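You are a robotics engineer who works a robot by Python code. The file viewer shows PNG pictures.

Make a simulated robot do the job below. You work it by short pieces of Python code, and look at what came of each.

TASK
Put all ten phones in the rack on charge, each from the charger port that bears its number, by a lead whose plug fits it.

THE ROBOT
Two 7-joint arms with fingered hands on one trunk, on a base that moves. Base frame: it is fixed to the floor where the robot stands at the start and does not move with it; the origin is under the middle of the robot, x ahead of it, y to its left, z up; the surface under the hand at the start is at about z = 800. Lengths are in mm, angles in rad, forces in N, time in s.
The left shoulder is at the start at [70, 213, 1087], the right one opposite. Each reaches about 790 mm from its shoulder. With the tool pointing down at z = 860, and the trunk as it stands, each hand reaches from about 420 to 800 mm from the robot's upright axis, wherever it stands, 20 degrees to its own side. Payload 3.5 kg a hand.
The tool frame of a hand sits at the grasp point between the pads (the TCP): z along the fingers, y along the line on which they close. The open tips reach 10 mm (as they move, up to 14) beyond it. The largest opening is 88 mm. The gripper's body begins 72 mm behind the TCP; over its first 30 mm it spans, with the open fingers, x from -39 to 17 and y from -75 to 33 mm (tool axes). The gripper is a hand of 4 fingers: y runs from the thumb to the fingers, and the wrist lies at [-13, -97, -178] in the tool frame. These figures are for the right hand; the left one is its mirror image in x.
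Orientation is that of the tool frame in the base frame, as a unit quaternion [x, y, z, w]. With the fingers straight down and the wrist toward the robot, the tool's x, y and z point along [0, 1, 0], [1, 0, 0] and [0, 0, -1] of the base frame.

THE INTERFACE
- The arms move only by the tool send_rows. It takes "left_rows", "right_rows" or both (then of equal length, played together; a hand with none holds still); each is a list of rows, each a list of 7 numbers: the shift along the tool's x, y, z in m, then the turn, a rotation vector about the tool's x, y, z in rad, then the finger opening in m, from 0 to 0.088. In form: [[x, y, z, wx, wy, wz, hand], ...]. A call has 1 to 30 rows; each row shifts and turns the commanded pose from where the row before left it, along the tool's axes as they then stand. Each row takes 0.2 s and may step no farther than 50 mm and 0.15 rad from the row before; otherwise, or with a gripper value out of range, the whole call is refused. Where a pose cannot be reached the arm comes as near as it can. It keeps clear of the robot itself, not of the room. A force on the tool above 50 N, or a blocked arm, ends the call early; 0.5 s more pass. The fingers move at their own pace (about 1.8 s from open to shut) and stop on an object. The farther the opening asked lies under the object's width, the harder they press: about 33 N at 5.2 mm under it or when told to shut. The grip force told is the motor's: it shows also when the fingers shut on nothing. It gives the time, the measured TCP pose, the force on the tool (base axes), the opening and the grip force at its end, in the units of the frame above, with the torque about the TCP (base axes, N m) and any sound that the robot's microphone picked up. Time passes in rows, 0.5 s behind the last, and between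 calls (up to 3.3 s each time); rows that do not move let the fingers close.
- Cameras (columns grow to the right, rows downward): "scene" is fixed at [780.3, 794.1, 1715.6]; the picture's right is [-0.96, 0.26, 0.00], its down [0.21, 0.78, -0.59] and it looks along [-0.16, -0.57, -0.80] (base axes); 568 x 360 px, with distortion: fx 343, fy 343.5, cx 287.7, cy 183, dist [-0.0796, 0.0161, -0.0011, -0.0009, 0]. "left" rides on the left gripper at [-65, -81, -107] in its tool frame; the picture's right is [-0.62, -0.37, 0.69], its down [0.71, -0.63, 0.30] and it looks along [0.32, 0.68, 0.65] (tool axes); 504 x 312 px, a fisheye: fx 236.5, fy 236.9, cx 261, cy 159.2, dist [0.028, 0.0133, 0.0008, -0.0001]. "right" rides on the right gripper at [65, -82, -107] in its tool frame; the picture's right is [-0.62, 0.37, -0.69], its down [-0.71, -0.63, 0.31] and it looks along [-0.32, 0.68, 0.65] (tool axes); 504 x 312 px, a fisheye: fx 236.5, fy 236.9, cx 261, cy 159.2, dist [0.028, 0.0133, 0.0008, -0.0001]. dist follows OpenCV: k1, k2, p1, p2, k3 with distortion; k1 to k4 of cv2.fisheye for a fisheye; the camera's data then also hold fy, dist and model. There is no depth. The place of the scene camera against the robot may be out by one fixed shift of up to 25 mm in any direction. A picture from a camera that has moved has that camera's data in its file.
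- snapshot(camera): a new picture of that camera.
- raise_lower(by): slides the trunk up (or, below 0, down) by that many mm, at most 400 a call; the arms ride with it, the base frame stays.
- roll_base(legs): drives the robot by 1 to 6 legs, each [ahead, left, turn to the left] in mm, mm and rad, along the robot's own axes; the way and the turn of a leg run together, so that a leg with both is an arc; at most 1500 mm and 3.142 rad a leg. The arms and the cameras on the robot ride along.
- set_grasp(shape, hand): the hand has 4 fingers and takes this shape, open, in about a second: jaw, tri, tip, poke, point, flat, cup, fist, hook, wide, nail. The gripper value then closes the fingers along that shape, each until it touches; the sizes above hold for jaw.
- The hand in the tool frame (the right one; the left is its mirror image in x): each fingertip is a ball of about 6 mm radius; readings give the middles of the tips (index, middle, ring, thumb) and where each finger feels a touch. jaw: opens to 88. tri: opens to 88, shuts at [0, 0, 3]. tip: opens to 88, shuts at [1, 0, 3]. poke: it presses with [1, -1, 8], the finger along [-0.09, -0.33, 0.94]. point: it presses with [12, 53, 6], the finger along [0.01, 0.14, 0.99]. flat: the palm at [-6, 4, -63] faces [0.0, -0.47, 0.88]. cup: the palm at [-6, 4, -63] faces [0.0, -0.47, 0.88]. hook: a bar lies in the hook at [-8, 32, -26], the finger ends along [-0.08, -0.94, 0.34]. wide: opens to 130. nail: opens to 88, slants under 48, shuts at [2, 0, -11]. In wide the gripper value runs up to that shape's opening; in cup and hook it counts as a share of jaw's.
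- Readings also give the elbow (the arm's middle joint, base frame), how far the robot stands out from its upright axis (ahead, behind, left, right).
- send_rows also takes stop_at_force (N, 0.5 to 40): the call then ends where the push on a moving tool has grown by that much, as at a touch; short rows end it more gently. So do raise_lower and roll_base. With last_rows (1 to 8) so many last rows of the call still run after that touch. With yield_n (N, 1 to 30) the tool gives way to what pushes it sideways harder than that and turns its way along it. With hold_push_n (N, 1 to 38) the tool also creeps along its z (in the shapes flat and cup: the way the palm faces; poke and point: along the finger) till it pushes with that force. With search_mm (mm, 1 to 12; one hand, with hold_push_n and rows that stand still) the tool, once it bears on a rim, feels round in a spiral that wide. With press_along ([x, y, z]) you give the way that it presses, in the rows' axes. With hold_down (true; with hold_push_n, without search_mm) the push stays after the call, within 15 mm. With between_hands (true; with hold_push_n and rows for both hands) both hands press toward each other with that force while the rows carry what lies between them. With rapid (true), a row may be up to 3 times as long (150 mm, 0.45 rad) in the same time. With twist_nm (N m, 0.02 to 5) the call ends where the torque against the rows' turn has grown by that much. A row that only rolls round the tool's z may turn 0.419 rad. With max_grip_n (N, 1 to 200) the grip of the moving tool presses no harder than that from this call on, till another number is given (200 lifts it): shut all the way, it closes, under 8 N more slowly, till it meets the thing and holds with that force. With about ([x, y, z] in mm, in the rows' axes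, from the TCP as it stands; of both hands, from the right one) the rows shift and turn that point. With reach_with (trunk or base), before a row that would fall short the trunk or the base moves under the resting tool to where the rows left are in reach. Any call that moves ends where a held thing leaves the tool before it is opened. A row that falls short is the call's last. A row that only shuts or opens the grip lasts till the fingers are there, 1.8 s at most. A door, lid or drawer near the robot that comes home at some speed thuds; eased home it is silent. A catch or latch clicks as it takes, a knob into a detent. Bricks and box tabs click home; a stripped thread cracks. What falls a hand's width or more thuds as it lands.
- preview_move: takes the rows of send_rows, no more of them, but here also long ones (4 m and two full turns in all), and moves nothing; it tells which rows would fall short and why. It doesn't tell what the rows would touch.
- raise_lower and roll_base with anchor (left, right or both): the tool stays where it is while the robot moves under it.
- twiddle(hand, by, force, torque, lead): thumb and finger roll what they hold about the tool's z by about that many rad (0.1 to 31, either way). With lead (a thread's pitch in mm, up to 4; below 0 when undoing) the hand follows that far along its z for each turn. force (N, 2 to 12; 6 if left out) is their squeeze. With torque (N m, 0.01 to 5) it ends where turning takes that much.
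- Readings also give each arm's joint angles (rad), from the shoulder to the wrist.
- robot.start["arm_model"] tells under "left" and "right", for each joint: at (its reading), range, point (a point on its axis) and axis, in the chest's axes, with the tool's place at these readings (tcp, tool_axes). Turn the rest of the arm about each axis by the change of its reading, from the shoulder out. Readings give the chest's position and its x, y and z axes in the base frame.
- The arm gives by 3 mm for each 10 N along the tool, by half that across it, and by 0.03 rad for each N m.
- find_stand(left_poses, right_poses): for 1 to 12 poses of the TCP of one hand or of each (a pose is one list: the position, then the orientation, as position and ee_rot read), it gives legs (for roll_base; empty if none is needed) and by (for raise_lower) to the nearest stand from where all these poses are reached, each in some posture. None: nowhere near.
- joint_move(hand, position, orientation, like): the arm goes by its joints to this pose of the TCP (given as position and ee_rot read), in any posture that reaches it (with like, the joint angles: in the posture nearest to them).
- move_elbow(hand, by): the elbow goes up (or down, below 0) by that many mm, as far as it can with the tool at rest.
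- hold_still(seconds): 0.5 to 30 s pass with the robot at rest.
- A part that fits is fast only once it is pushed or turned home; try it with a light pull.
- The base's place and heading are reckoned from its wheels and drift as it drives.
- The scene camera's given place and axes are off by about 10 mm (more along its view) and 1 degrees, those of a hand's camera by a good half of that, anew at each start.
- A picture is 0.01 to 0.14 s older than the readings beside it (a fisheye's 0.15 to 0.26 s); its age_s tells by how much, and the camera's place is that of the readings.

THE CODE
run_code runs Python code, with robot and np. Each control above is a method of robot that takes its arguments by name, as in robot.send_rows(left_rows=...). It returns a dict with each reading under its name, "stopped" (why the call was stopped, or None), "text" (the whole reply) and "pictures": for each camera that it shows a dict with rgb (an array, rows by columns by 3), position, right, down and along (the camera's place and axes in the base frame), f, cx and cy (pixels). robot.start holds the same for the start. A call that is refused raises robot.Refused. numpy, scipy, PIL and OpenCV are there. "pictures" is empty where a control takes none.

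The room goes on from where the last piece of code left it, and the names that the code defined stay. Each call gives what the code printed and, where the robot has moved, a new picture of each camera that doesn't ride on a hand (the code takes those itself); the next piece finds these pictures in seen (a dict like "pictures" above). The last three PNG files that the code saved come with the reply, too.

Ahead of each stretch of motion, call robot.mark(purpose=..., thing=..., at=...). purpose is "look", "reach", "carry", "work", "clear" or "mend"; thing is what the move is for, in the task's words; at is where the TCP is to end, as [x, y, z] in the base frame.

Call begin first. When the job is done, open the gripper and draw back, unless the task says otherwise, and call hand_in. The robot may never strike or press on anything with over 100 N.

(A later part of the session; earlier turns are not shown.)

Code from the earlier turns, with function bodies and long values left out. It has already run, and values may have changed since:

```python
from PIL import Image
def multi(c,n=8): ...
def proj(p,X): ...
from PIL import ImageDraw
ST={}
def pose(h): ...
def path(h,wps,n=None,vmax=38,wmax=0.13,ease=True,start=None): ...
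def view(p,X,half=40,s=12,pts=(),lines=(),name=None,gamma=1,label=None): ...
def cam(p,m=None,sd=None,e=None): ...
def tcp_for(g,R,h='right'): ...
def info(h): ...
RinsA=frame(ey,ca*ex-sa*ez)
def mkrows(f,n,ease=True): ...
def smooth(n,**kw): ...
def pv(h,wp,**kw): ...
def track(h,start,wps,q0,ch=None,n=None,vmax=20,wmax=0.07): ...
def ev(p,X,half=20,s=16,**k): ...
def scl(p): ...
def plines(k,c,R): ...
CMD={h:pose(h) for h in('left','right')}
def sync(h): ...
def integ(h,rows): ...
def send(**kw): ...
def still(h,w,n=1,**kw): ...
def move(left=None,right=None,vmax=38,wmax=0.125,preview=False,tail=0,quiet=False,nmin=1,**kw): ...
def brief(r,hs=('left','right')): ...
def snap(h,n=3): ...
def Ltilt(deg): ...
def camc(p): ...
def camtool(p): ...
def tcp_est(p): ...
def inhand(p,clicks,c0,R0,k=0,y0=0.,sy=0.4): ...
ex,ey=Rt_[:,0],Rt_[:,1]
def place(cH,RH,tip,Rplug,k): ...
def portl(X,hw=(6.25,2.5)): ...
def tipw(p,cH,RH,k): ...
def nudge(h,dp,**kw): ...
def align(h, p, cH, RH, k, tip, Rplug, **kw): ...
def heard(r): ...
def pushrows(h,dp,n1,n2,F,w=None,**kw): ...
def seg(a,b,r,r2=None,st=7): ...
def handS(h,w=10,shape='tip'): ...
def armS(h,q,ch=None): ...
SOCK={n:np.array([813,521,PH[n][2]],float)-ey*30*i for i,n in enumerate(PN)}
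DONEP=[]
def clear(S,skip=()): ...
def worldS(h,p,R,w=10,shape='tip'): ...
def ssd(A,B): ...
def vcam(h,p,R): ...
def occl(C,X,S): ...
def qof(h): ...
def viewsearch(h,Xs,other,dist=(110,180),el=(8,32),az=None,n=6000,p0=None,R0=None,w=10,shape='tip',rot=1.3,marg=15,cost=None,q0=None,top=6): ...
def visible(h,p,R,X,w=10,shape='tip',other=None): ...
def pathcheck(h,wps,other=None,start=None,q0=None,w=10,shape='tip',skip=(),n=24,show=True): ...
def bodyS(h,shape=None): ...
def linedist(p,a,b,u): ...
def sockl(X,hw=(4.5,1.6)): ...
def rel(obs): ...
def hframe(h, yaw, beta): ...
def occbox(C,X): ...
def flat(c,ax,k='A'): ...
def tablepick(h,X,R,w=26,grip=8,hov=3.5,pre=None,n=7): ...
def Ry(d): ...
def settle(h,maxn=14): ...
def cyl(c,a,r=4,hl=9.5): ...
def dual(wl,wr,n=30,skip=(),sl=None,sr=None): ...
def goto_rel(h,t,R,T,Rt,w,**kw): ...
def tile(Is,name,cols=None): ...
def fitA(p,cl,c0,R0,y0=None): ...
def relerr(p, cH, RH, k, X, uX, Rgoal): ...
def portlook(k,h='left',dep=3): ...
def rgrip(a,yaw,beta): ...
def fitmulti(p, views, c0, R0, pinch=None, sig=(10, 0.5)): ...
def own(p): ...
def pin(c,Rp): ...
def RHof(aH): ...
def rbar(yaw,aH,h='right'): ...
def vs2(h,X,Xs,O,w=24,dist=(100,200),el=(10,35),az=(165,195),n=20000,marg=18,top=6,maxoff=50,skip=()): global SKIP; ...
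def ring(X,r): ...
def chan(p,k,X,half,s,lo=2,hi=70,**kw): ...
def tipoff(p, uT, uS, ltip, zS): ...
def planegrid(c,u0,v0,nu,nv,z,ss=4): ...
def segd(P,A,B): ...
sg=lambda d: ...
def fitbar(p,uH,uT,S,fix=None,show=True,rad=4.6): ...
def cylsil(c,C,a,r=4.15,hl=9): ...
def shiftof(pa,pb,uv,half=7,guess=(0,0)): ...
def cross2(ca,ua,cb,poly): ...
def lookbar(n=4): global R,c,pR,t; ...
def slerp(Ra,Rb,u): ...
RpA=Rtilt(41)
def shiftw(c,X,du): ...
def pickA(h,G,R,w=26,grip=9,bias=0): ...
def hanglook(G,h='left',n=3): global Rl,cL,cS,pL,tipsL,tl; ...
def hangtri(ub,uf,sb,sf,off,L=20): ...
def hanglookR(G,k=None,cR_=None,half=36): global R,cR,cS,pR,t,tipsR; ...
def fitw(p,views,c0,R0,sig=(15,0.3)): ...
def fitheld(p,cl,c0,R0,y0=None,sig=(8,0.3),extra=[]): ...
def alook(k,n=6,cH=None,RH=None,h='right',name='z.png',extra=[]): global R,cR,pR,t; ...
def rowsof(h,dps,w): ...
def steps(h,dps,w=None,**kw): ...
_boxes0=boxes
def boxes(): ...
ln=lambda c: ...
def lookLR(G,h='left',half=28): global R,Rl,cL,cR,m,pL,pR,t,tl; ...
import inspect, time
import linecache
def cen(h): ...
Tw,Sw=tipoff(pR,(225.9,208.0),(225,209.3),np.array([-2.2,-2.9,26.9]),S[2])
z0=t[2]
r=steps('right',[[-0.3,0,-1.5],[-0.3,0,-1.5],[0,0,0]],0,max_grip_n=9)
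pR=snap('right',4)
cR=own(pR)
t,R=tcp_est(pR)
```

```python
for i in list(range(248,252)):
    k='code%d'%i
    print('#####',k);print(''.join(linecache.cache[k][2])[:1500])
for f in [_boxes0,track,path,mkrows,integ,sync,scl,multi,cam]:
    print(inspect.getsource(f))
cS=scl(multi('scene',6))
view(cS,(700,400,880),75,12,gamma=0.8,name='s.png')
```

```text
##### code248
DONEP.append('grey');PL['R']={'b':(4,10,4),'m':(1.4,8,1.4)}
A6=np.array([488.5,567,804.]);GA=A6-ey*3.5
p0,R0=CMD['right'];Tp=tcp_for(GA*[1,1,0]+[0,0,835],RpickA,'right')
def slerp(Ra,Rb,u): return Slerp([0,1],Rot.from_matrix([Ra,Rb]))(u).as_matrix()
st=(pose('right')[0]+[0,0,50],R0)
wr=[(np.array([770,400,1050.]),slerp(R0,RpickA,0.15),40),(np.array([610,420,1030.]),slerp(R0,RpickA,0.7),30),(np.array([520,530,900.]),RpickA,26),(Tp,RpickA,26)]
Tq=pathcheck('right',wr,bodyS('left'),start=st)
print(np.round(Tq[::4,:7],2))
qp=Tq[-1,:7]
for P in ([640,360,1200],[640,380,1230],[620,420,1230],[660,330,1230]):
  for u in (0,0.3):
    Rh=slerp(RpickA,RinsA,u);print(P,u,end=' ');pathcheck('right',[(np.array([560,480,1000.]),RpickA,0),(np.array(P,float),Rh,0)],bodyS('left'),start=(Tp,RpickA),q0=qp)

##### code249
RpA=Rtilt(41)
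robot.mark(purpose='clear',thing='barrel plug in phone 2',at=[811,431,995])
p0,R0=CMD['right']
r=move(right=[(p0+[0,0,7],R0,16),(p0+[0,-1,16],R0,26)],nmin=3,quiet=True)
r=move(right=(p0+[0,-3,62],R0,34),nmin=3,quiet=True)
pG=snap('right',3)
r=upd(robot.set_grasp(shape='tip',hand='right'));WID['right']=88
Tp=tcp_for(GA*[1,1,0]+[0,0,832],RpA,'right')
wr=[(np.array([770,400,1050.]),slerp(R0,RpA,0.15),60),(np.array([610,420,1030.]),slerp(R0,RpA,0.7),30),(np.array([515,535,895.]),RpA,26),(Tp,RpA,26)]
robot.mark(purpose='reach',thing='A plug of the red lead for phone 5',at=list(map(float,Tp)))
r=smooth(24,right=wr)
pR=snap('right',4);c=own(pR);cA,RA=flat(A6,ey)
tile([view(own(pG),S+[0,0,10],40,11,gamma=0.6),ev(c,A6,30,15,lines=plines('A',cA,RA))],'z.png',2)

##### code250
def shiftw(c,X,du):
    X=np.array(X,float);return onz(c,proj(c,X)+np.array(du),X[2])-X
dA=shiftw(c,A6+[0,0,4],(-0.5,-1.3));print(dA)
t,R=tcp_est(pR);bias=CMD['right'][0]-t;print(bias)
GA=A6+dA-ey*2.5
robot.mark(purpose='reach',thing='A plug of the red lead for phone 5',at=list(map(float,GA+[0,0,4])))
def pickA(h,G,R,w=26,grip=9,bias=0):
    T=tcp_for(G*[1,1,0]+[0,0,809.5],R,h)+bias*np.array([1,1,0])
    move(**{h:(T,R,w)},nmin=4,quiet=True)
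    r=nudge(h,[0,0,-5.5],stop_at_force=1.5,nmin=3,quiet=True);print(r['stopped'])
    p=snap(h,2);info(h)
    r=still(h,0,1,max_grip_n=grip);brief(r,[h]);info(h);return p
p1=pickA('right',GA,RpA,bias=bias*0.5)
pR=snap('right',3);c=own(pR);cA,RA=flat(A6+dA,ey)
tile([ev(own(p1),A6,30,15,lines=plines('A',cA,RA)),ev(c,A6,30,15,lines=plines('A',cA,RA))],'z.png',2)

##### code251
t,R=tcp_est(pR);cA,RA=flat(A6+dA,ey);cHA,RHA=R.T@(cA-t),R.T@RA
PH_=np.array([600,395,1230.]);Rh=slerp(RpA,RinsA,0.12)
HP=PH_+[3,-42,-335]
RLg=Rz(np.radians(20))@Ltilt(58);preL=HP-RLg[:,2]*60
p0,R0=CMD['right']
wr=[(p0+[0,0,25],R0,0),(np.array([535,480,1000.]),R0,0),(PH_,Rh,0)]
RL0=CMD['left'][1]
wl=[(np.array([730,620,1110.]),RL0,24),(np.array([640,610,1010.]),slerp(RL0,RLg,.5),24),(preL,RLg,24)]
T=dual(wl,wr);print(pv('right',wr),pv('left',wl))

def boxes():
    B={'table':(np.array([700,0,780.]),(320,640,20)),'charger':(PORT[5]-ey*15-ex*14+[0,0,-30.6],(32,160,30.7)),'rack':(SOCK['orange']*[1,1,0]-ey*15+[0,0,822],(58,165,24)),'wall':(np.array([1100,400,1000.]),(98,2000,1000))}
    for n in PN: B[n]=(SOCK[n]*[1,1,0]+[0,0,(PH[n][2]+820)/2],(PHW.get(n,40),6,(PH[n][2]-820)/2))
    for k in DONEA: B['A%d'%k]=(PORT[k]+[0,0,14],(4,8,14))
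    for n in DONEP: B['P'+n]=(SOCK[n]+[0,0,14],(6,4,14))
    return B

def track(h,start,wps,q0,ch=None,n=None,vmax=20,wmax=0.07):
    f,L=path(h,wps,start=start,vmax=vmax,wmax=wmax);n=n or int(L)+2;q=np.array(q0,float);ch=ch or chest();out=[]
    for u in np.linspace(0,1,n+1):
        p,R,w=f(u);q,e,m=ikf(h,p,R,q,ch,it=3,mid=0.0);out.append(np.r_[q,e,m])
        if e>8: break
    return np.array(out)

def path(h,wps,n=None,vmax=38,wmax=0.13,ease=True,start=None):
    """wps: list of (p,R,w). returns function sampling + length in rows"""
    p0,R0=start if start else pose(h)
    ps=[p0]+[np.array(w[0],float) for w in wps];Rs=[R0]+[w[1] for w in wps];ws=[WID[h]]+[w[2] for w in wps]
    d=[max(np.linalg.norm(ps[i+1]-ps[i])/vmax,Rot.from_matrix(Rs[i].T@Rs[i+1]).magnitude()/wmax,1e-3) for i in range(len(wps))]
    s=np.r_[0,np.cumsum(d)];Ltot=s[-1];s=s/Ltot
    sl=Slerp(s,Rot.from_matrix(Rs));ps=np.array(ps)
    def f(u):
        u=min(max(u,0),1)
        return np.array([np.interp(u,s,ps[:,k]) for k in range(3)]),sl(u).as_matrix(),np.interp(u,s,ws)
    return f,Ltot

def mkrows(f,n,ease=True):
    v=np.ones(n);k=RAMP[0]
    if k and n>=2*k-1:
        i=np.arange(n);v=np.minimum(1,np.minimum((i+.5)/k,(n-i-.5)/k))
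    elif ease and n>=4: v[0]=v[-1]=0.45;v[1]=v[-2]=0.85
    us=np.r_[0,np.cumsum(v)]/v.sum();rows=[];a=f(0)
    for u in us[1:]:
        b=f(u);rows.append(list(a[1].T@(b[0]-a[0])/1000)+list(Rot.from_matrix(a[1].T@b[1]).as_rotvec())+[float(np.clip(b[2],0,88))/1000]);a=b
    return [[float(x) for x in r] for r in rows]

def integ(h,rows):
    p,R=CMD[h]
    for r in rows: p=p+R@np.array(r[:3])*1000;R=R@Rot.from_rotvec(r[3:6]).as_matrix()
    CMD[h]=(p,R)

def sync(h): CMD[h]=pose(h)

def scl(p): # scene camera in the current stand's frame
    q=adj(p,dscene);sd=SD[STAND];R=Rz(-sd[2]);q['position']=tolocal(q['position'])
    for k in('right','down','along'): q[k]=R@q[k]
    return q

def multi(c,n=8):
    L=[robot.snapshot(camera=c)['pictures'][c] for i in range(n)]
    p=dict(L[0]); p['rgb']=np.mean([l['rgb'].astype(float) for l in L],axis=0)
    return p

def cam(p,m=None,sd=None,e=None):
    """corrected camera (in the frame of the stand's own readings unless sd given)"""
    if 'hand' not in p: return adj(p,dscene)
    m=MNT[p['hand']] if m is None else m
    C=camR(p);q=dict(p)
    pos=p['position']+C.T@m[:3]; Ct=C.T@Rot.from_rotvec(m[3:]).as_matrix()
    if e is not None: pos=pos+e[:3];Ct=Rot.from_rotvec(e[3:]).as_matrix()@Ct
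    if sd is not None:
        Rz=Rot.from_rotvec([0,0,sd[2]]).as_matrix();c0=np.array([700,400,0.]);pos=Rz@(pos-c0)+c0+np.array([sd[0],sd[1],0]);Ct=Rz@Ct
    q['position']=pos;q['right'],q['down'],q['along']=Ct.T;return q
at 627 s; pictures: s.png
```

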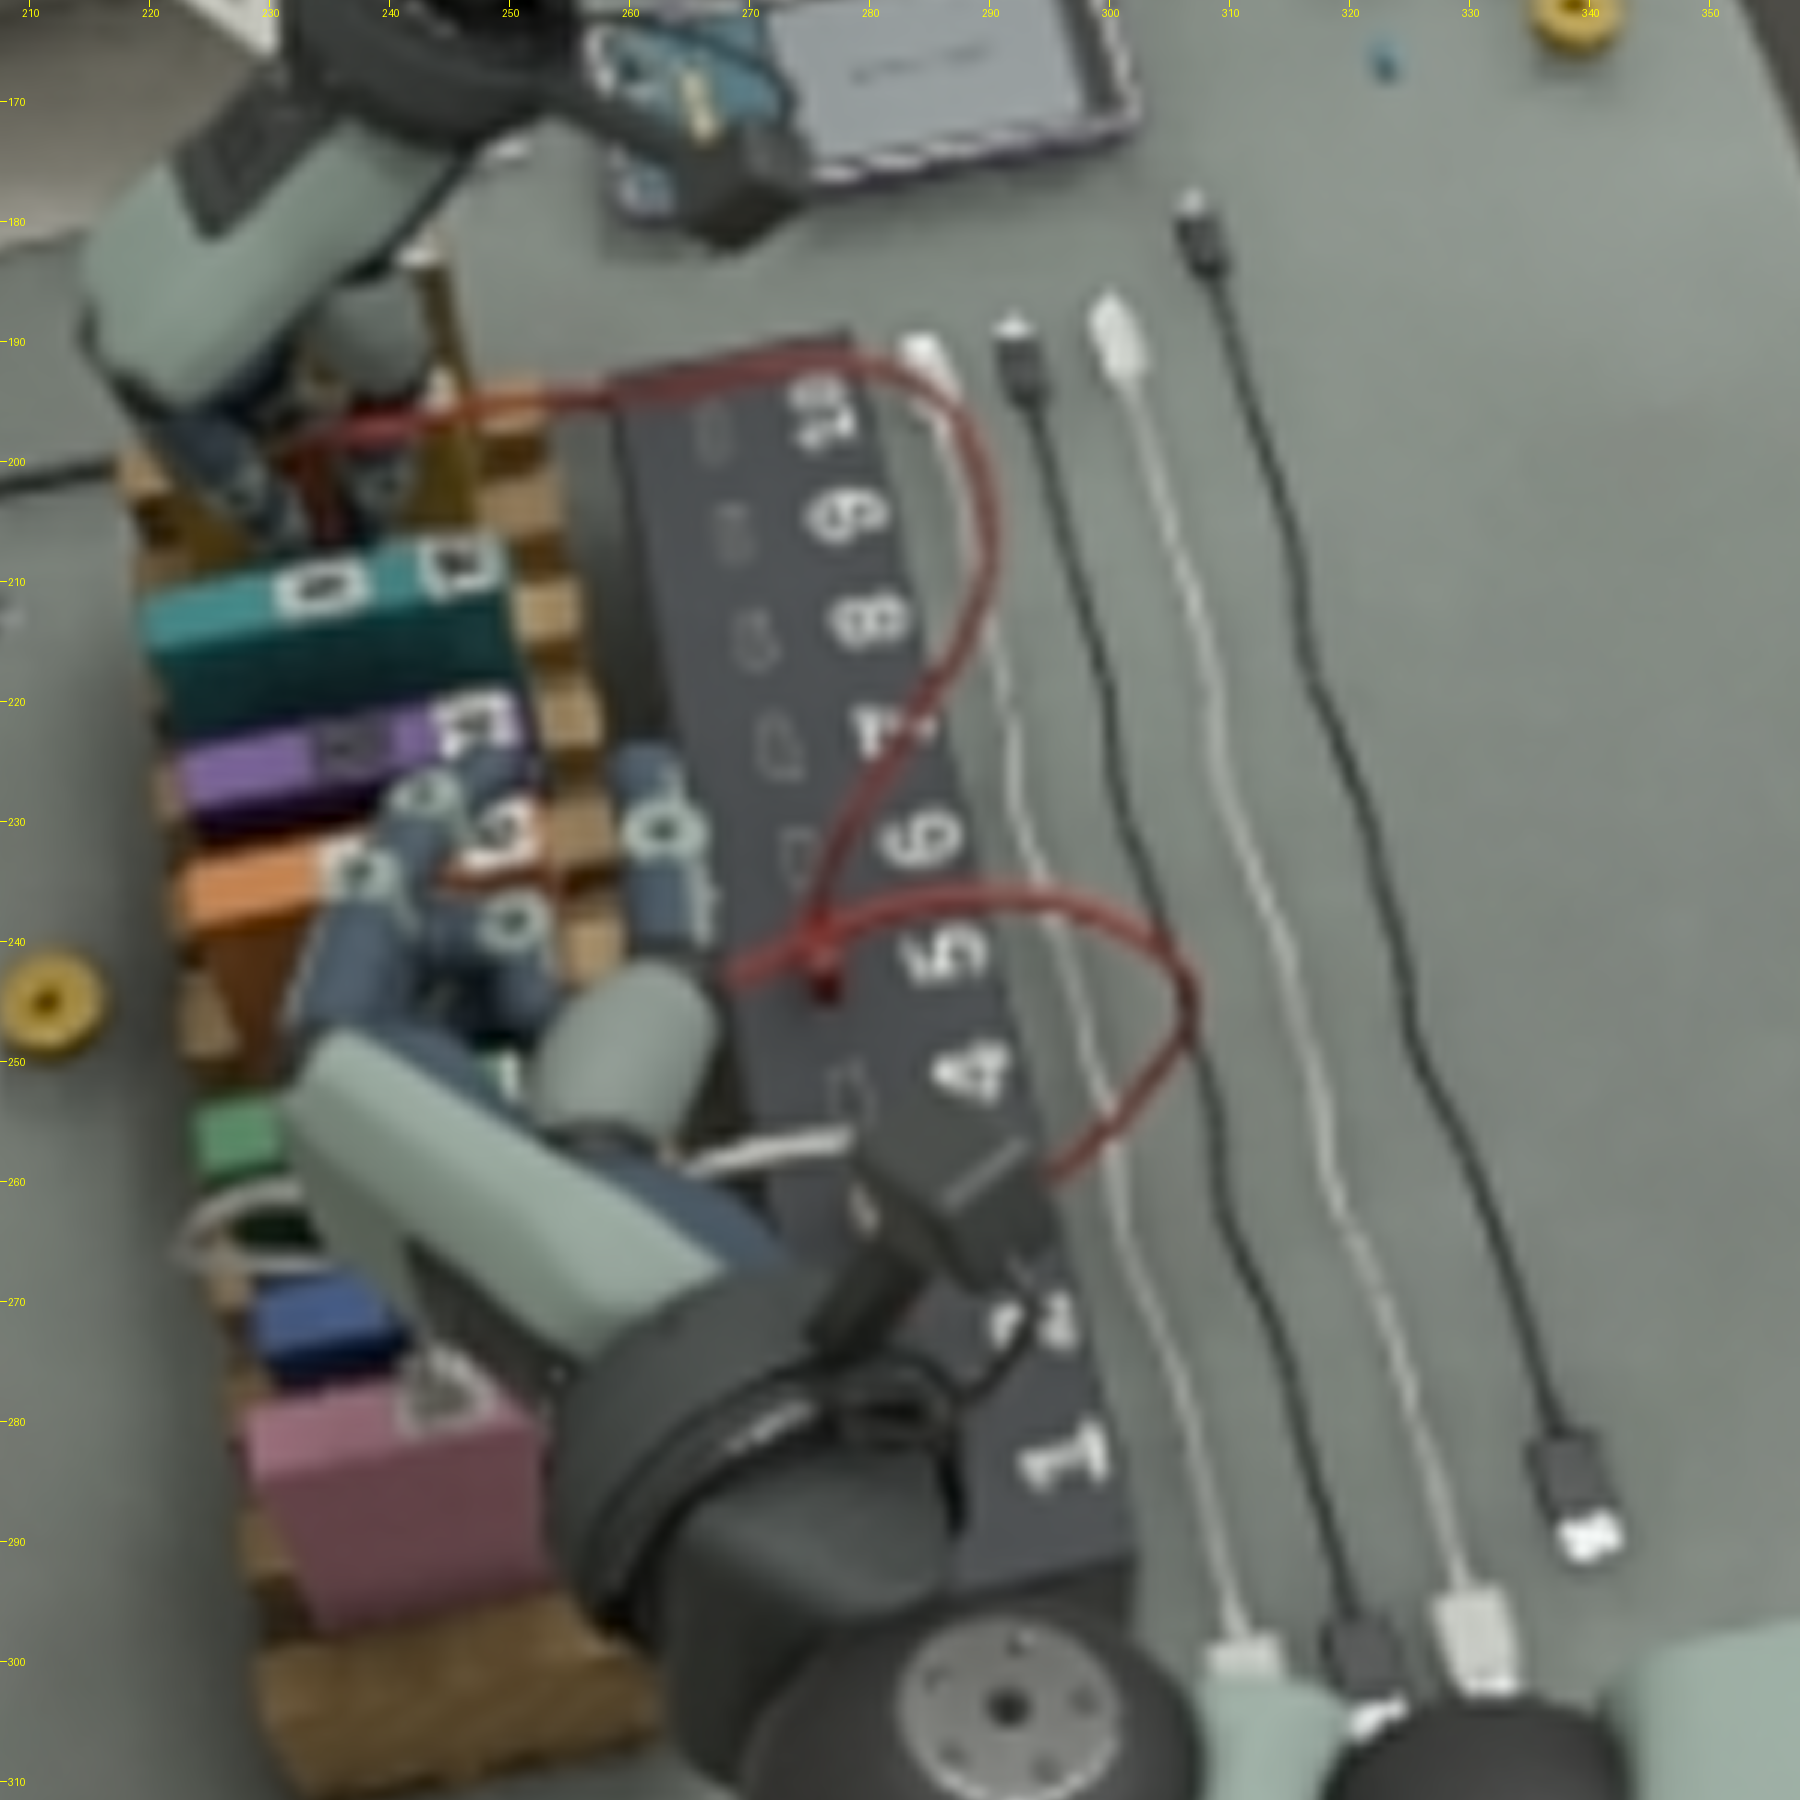

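```python
pL=snap('left',4);cL=own(pL);pR=snap('right',4);cR=own(pR)
def big(c,k=3,gamma=0.8,lines=(),pts=()):
    im=np.asarray(c['rgb'],float);H,W=im.shape[:2]
    I=Image.fromarray((255*(im.clip(0,255)/255)**gamma).astype(np.uint8)).resize((W*k,H*k),Image.BICUBIC);D=ImageDraw.Draw(I)
    T=lambda q:((q[0]+.5)*k-.5,(q[1]+.5)*k-.5)
    for u in range(0,W,20): D.line([T((u,0))[0],0,T((u,0))[0],6],fill=(255,255,0));D.text((T((u,0))[0]-8,7),str(u),fill=(255,255,0))
    for v in range(0,H,20): D.line([0,T((0,v))[1],6,T((0,v))[1]],fill=(255,255,0));D.text((8,T((0,v))[1]-5),str(v),fill=(255,255,0))
    for l in lines:
        col=(0,255,0)
        if isinstance(l,tuple): l,col=l
        D.line([T(q) for q in proj(c,np.array(l,float))],fill=col)
    for q in pts:
        a_=T(proj(c,np.array(q,float)));D.line([a_[0]-4,a_[1],a_[0]+4,a_[1]],fill=(255,0,255));D.line([a_[0],a_[1]-4,a_[0],a_[1]+4],fill=(255,0,255))
    return I
tile([big(cL),big(cR)],'h.png',1)
```

```text
at 627 s; pictures: h.png
```

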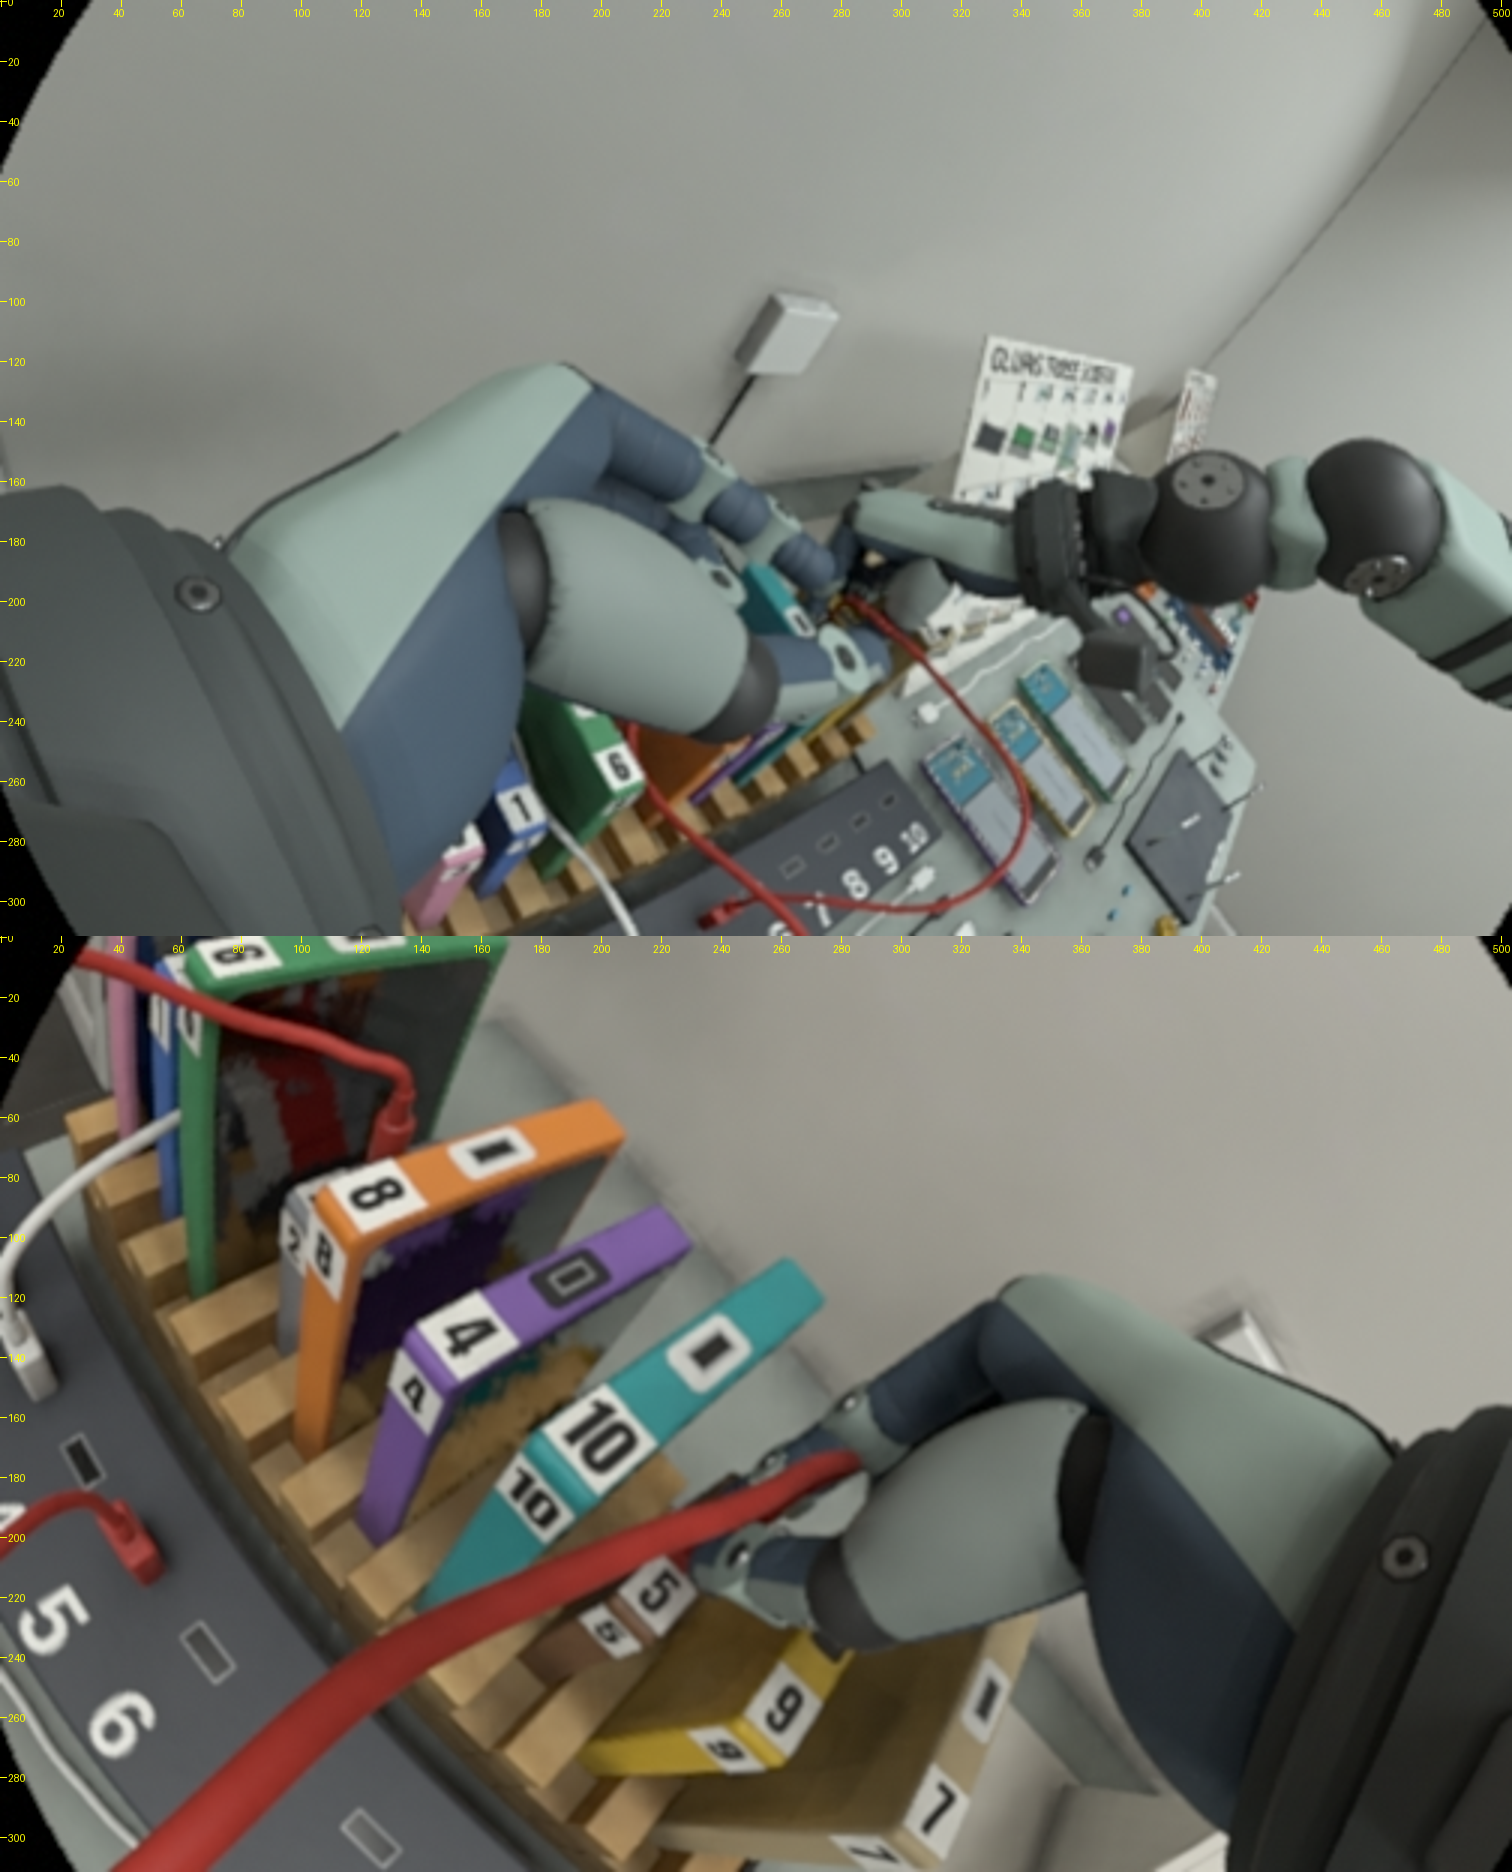

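```python
polyS5=np.array([(232,199),(240,197),(250,195.5),(265,193),(277,191.5),(284,193),(288.5,198),(290,206),(287,216),(281,226),(277,234),(275.5,239)])
polyR5=np.array([(284,174),(270,177),(240,191),(200,207),(160,222),(120,245),(80,281),(45,311)])
P5=[]
for u in [(283,201),(295,207),(310,223),(325,241),(337,258),(341.5,273),(337,287),(325,298),(310,302.5),(290,301.5),(270,300),(255,299.5),(243,302)]:
    d,X=cross2(cL,u,cS,polyS5);d2,X2=cross2(cL,u,cR,polyR5);print(u,round(d,1),X.round(),round(d2,1),X2.round());P5.append(X)
polyS2=np.array([(262,246),(268,243),(278,238),(290,236),(300,238.5),(306.5,245),(303,253),(295,260)])
polyR2=np.array([(135,52),(125,43),(100,33),(70,25),(45,15),(25,6)])
for u in [(211,243),(212,255),(220,268),(240,285),(255,299),(266,311)]:
    d,X=cross2(cL,u,cS,polyS2);d2,X2=cross2(cL,u,cR,polyR2);print(u,round(d,1),X.round(),round(d2,1),X2.round())
```

```text
(283, 201) 0.0 [805. 310. 975.] 0.1 [804. 313. 977.]
(295, 207) 0.0 [783. 323. 995.] 0.1 [784. 320. 993.]
(310, 223) 0.0 [ 738.  530. 1145.] 0.2 [ 753.  330. 1004.]
(325, 241) 0.0 [ 723.  336. 1009.] 0.1 [ 723.  339. 1011.]
(337, 258) 0.1 [ 697.  340. 1010.] 27.7 [ 702.  340. 1009.]
(341.5, 273) 0.0 [ 680.  349. 1008.] 60.8 [ 691.  341. 1000.]
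(337, 287) 0.0 [ 675.  377. 1013.] 60.4 [683. 343. 981.]
(325, 298) 0.7 [671. 374. 987.] 43.8 [676. 344. 955.]
(310, 302.5) 0.5 [662. 334. 920.] 24.3 [675. 345. 929.]
(290, 301.5) 0.0 [617.  88. 590.] 0.9 [679. 347. 899.]
(270, 300) 0.0 [702. 388. 918.] 0.3 [695. 347. 862.]
(255, 299.5) 0.1 [712. 394. 899.] 0.6 [707. 348. 829.]
(243, 302) 0.0 [717. 384. 853.] 0.4 [713. 349. 794.]
(211, 243) 0.0 [ 723.  611. 1227.] 0.1 [796. 441. 958.]
(212, 255) 0.0 [ 723.  614. 1235.] 0.2 [782. 450. 962.]
(220, 268) 0.3 [ 726.  618. 1242.] 0.1 [764. 456. 971.]
(240, 285) 0.0 [739. 456. 984.] 12.4 [744. 453. 983.]
(255, 299) 0.1 [720. 453. 987.] 33.8 [734. 449. 987.]
(266, 311) 0.0 [ 707.  462. 1005.] 52.8 [726. 447. 990.]
at 627 s; pictures: none, as the robot has not moved
```

```python
def poly(P,r=1.8,st=6): return np.vstack([seg(p_,q_,r,st=st) for p_,q_ in zip(P[:-1],P[1:])])
LOOP={5:[(807,310,958),(805,311,976),(784,321,994),(753,330,1004),(723,338,1010),(697,341,1009),(678,348,1000),(668,358,975),(668,368,950),(682,380,928),(702,390,915),(714,398,900),(719,403,890)],
      2:[(811,431,950),(796,441,958),(782,450,962),(764,456,971),(740,455,984),(707,460,995),(675,465,990),(660,475,965),(680,487,935),(715,491,912),(723,493,890)],
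      3:[(815,520,995),(820,512,1025),(835,490,1030),(835,477,1000),(810,476,960),(770,474,925),(735,468,908),(722,464,890)]}
def loops(skip=()): return np.vstack([poly(v) for k,v in LOOP.items() if k not in skip])
def loopcl(h,wp,start=None,n=14,skip=()):
    f,L_=path(h,wp,start=start or CMD[h]);C=loops(skip);return [round(ssd(worldS(h,*f(u)),C)) for u in np.linspace(0,1,n)]
A4=np.array([580.5,538.7,804.]);p0,R0=CMD['right'];pm=pose('right')[0]
rel_=[(p0+[0,0,5],R0,18),(p0+[0,-3,22],R0,22),(p0+[0,-6,70],R0,24)]
Tp=tcp_for(A4*[1,1,0]-ey*2.5+[0,0,830],RpA)
wr=rel_[2:]+[(np.array([770,320,1075.]),slerp(R0,RpA,.2),26),(np.array([610,410,1060.]),slerp(R0,RpA,.75),26),(np.array([575,505,900.]),RpA,26),(Tp,RpA,26)]
RLx=Ltilt(55);RL0=CMD['left'][1]
wl=[(np.array([730,600,1110.]),slerp(RL0,RLx,.3),20),(np.array([600,680,1000.]),RLx,22)]
print(loopcl('right',rel_),loopcl('right',wr[1:],start=wr[0][:2]),loopcl('left',wl))
T=dual(wl,rel_[:2]+wr,skip=('brown','Pbrown'));print(pv('right',rel_[:2]+wr),pv('left',wl))
# the later poses: right lifted, left at the trailing small plug
qR=T['right'][-1,:7];qL=T['left'][-1,:7]
for P in ([545,390,1125],):
    Tq=pathcheck('right',[(np.array([560,470,980.]),RpA,0),(np.array(P,float),slerp(RpA,RinsA,.12),0)],start=(Tp,RpA),q0=qR);OR=np.vstack([worldS('right',np.array(P,float),slerp(RpA,RinsA,.12)),armS('right',Tq[-1,:7])])
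    for th in (45,55,62):
        RL=Ltilt(th);Tl=pathcheck('left',[(np.array([545,420,880.]),RL,22),(np.array([545,275,817.]),RL,22)],OR,start=wl[-1][:2],q0=qL)
```

```text
[9, 12, 12, 11, 10, 9, 9, 9, 9, 8, 9, 10, 13, 16] [16, 33, 59, 51, 53, 61, 77, 76, 56, 42, 37, 50, 62, 80] [36, 51, 67, 86, 101, 119, 134, 144, 158, 172, 177, 182, 190, 200]
mutual 113 at 0; dist [225. 225. 225. 229. 235. 232. 223. 212. 207. 209. 224.]
  left clear 67.3 ('Ppink', 0.0) ikerr 0.0 margin 0.31 [ 2.65  1.29  0.05  1.87 -0.03 -0.47 -0.52]
  right clear 8.2 ('yellow', 0.0) ikerr 0.0 margin 0.43 [ 1.4   0.19  1.11  1.75  0.24  0.83 -0.23]
every row is in reach every row is in reach
right rows 9 hand (np.float64(23.3), 'table', np.float64(0.0)) arm (np.float64(86.3), 'table') other 999 ikerr 0.0 margin 0.18 [2.1  0.73 1.62 2.33 1.07 0.23 0.17]
left rows 12 hand (np.float64(8.9), 'table', np.float64(1.0)) arm (np.float64(64.7), 'table') other 126 ikerr 0.0 margin 0.30 [ 1.51  0.13  0.8   1.83 -0.13  0.81 -0.23]
left rows 12 hand (np.float64(9.3), 'table', np.float64(1.0)) arm (np.float64(45.4), 'table') other 139 ikerr 0.0 margin 0.31 [ 1.37  0.22  0.78  1.78 -0.46  0.71 -0.46]
left rows 12 hand (np.float64(5.2), 'table', np.float64(1.0)) arm (np.float64(30.7), 'table') other 150 ikerr 0.0 margin 0.31 [ 1.28  0.25  0.78  1.73 -0.62  0.6  -0.54]
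at 627 s; pictures: scene
```

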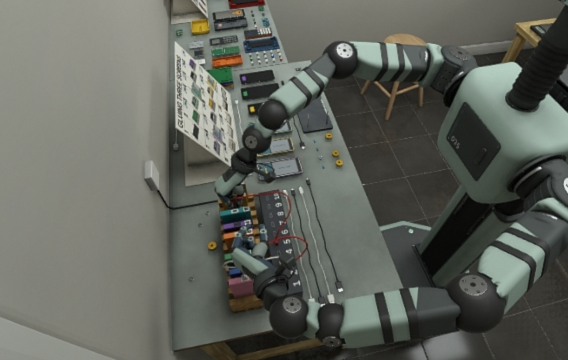

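```python
wl=[(np.array([730,600,1110.]),slerp(RL0,RLx,.3),20),(np.array([630,670,1030.]),RLx,22)]
robot.mark(purpose='clear',thing='barrel plug in phone 5',at=list(map(float,rel_[-1][0])))
r=send(right_rows=rowsof('right',[[0,0,1.5],[0,0,1.5],[0,0,2]],20)+rowsof('right',[[0,-1.5,7],[0,-2,14],[0,-2,22]],23));brief(r,['right'])
pG=snap('right',3)
robot.mark(purpose='reach',thing='A plug of a black lead (for phone 4)',at=list(map(float,Tp)))
r=smooth(22,left=wl,right=wr)
pR=snap('right',4);c=own(pR);cA,RA=flat(A4,ey)
tile([view(own(pG),SOCK['brown']+[0,0,10],40,11,gamma=0.6),ev(c,A4,30,15,lines=plines('A',cA,RA))],'z.png',2)
```

```text
t 628.6 stopped=None
 right p=[809.1, 302.6, 981.9] F=[-0.4, 0.0, -1.2] w=23.1 g=0.0 q=[ 1.82  0.3   1.18  1.    0.8  -0.12 -0.82]
t 633.5 stopped=None
 left p=[631.4, 671.7, 1029.0] F=[-1.0, 1.1, 0.1] w=20.0 g=0.2 q=[ 2.56  1.2   0.2   1.81 -0.04 -0.48 -0.42]
 right p=[578.7, 533.9, 830.3] F=[0.3, -1.4, 0.0] w=24.7 g=0.0 q=[ 1.39  0.2   1.12  1.77  0.23  0.84 -0.26]
  err left [ 1.4  1.7 -1. ] [ 0.2 -0.  -0.2]
  err right [-1.6 -0.3 -1.3] [-0.  -0.1  0.5]
at 633 s; pictures: scene, z.png
```

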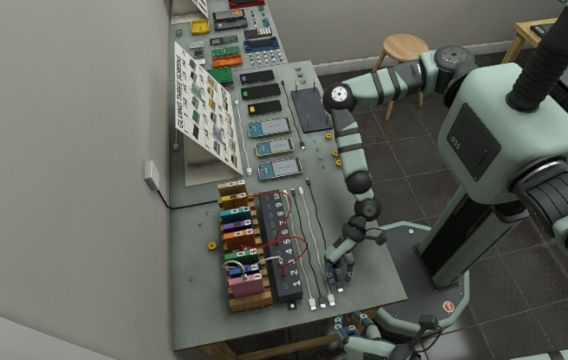

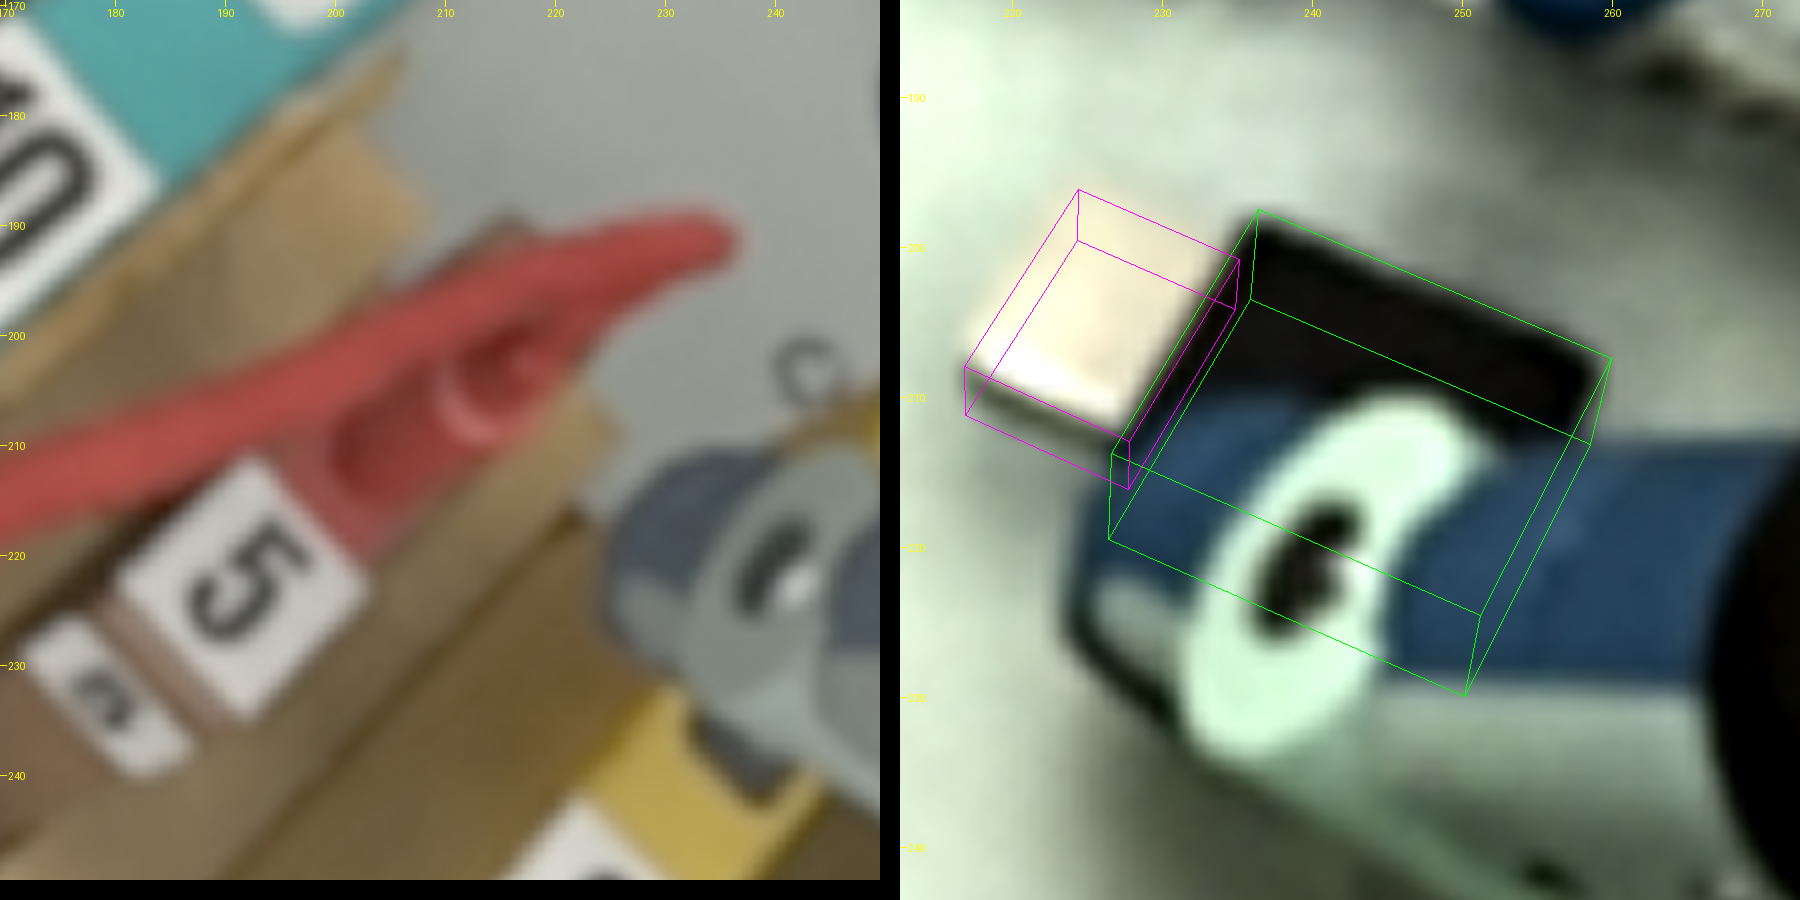

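```python
dA=shiftw(c,A4+[0,0,4],(-0.5,-0.1));t,R=tcp_est(pR);bias=CMD['right'][0]-t;print(dA,bias)
GA=A4+dA-ey*2.0
def pickA(h,G,R,bias,w=26,grip=9,z=805.0):
    T=tcp_for(G*[1,1,0]+[0,0,z],R,h)+bias
    robot.mark(purpose='reach',thing='A plug of the lead',at=list(map(float,T)))
    r=move(**{h:[(T+[0,0,5],R,w),(T,R,w)]},nmin=5,tail=1,quiet=True);print('F',r[h+'_contact_force']);info(h)
    p=snap(h,2)
    r=still(h,0,1,max_grip_n=grip);brief(r,[h]);info(h);return p
p1=pickA('right',GA,RpA,bias*[.7,.7,.7])
pR=snap('right',3);c=own(pR);cA,RA=flat(A4+dA,ey)
tile([ev(own(p1),A4,30,15,lines=plines('A',cA,RA)),ev(c,A4,30,15,lines=plines('A',cA,RA))],'z.png',2)
```

```text
[-0.075  0.357  0.   ] [ 1.545 -0.515  1.451]
F [1.0, -0.9, 5.0]
  tips [[0.0, 18.8, 3.6], [1.0, -19.2, 2.4]] mid [578.8 538.2 809.2] touch [[-3.6, 20.0, 10.2], None, None, [-4.2, -21.3, 8.8]]
t 635.7 stopped=None
 right p=[579.2, 535.0, 809.1] F=[0.59, -0.8, 3.98] w=15.4 g=0.0 q=[ 1.36  0.18  1.06  1.71  0.13  0.82 -0.3 ]
   touch [[-4.5, 14.9, 10.2], None, None, [-4.7, -16.5, 10.3]]
  tips [[0.8, 14.0, 3.8], [0.7, -15.4, 2.9]] mid [578.6 537.8 807.1] touch [[-4.5, 14.9, 10.2], None, None, [-4.7, -16.5, 10.3]]
at 636 s; pictures: scene, z.png
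```

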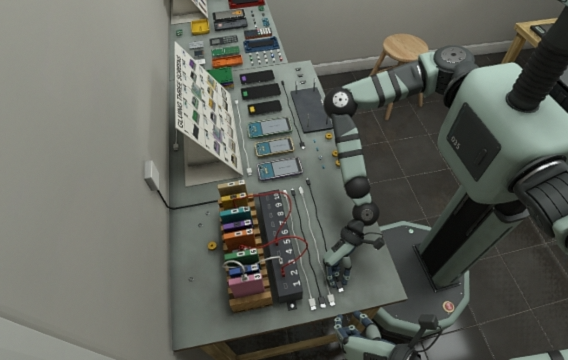

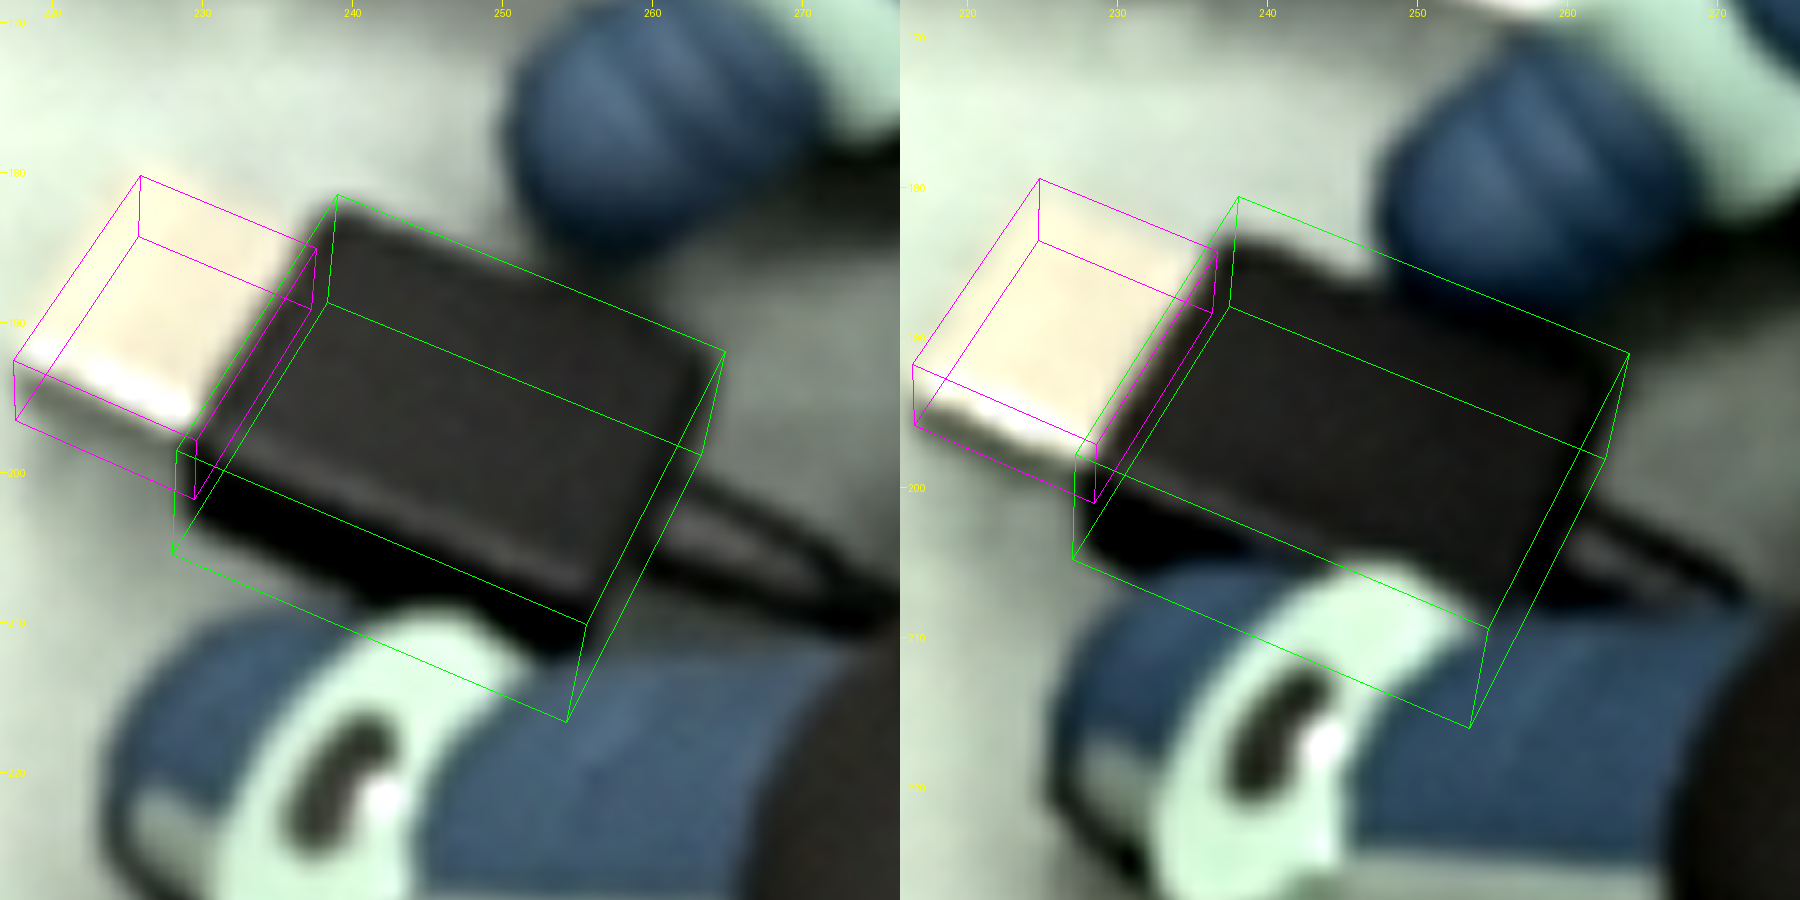

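```python
r=still('right',0,2,max_grip_n=9);brief(r,['right']);info('right')
pR=snap('right',4);c=own(pR);t,R=tcp_est(pR);print([(t+R@np.array(x)).round(1) for x in (ST['right_fingertips'][0],ST['right_fingertips'][3],ST['right_touch'][0],ST['right_touch'][3])])
pL=snap('left',4);cL=own(pL)
tile([ev(c,A4,30,15,lines=plines('A',cA,RA)),ev(cL,A4,20,22,lines=plines('A',cA,RA))],'z.png',2)
```

```text
t 636.7 stopped=None
 right p=[578.9, 535.3, 808.9] F=[1.32, -0.44, 3.82] w=11.6 g=9.5 q=[ 1.36  0.18  1.06  1.71  0.13  0.82 -0.3 ]
   touch [[-0.3, 8.1, 4.7], None, None, [0.2, -9.2, 3.4]]
  tips [[0.5, 9.9, 3.9], [1.0, -13.1, 1.8]] mid [577.4 537.8 807.2] touch [[-0.3, 8.1, 4.7], None, None, [0.2, -9.2, 3.4]]
[array([589.1, 538.3, 806.2]), array([566.1, 538. , 808.1]), array([587.3, 538.3, 805.1]), array([570. , 538.3, 806.3])]
at 637 s; pictures: scene, z.png
```

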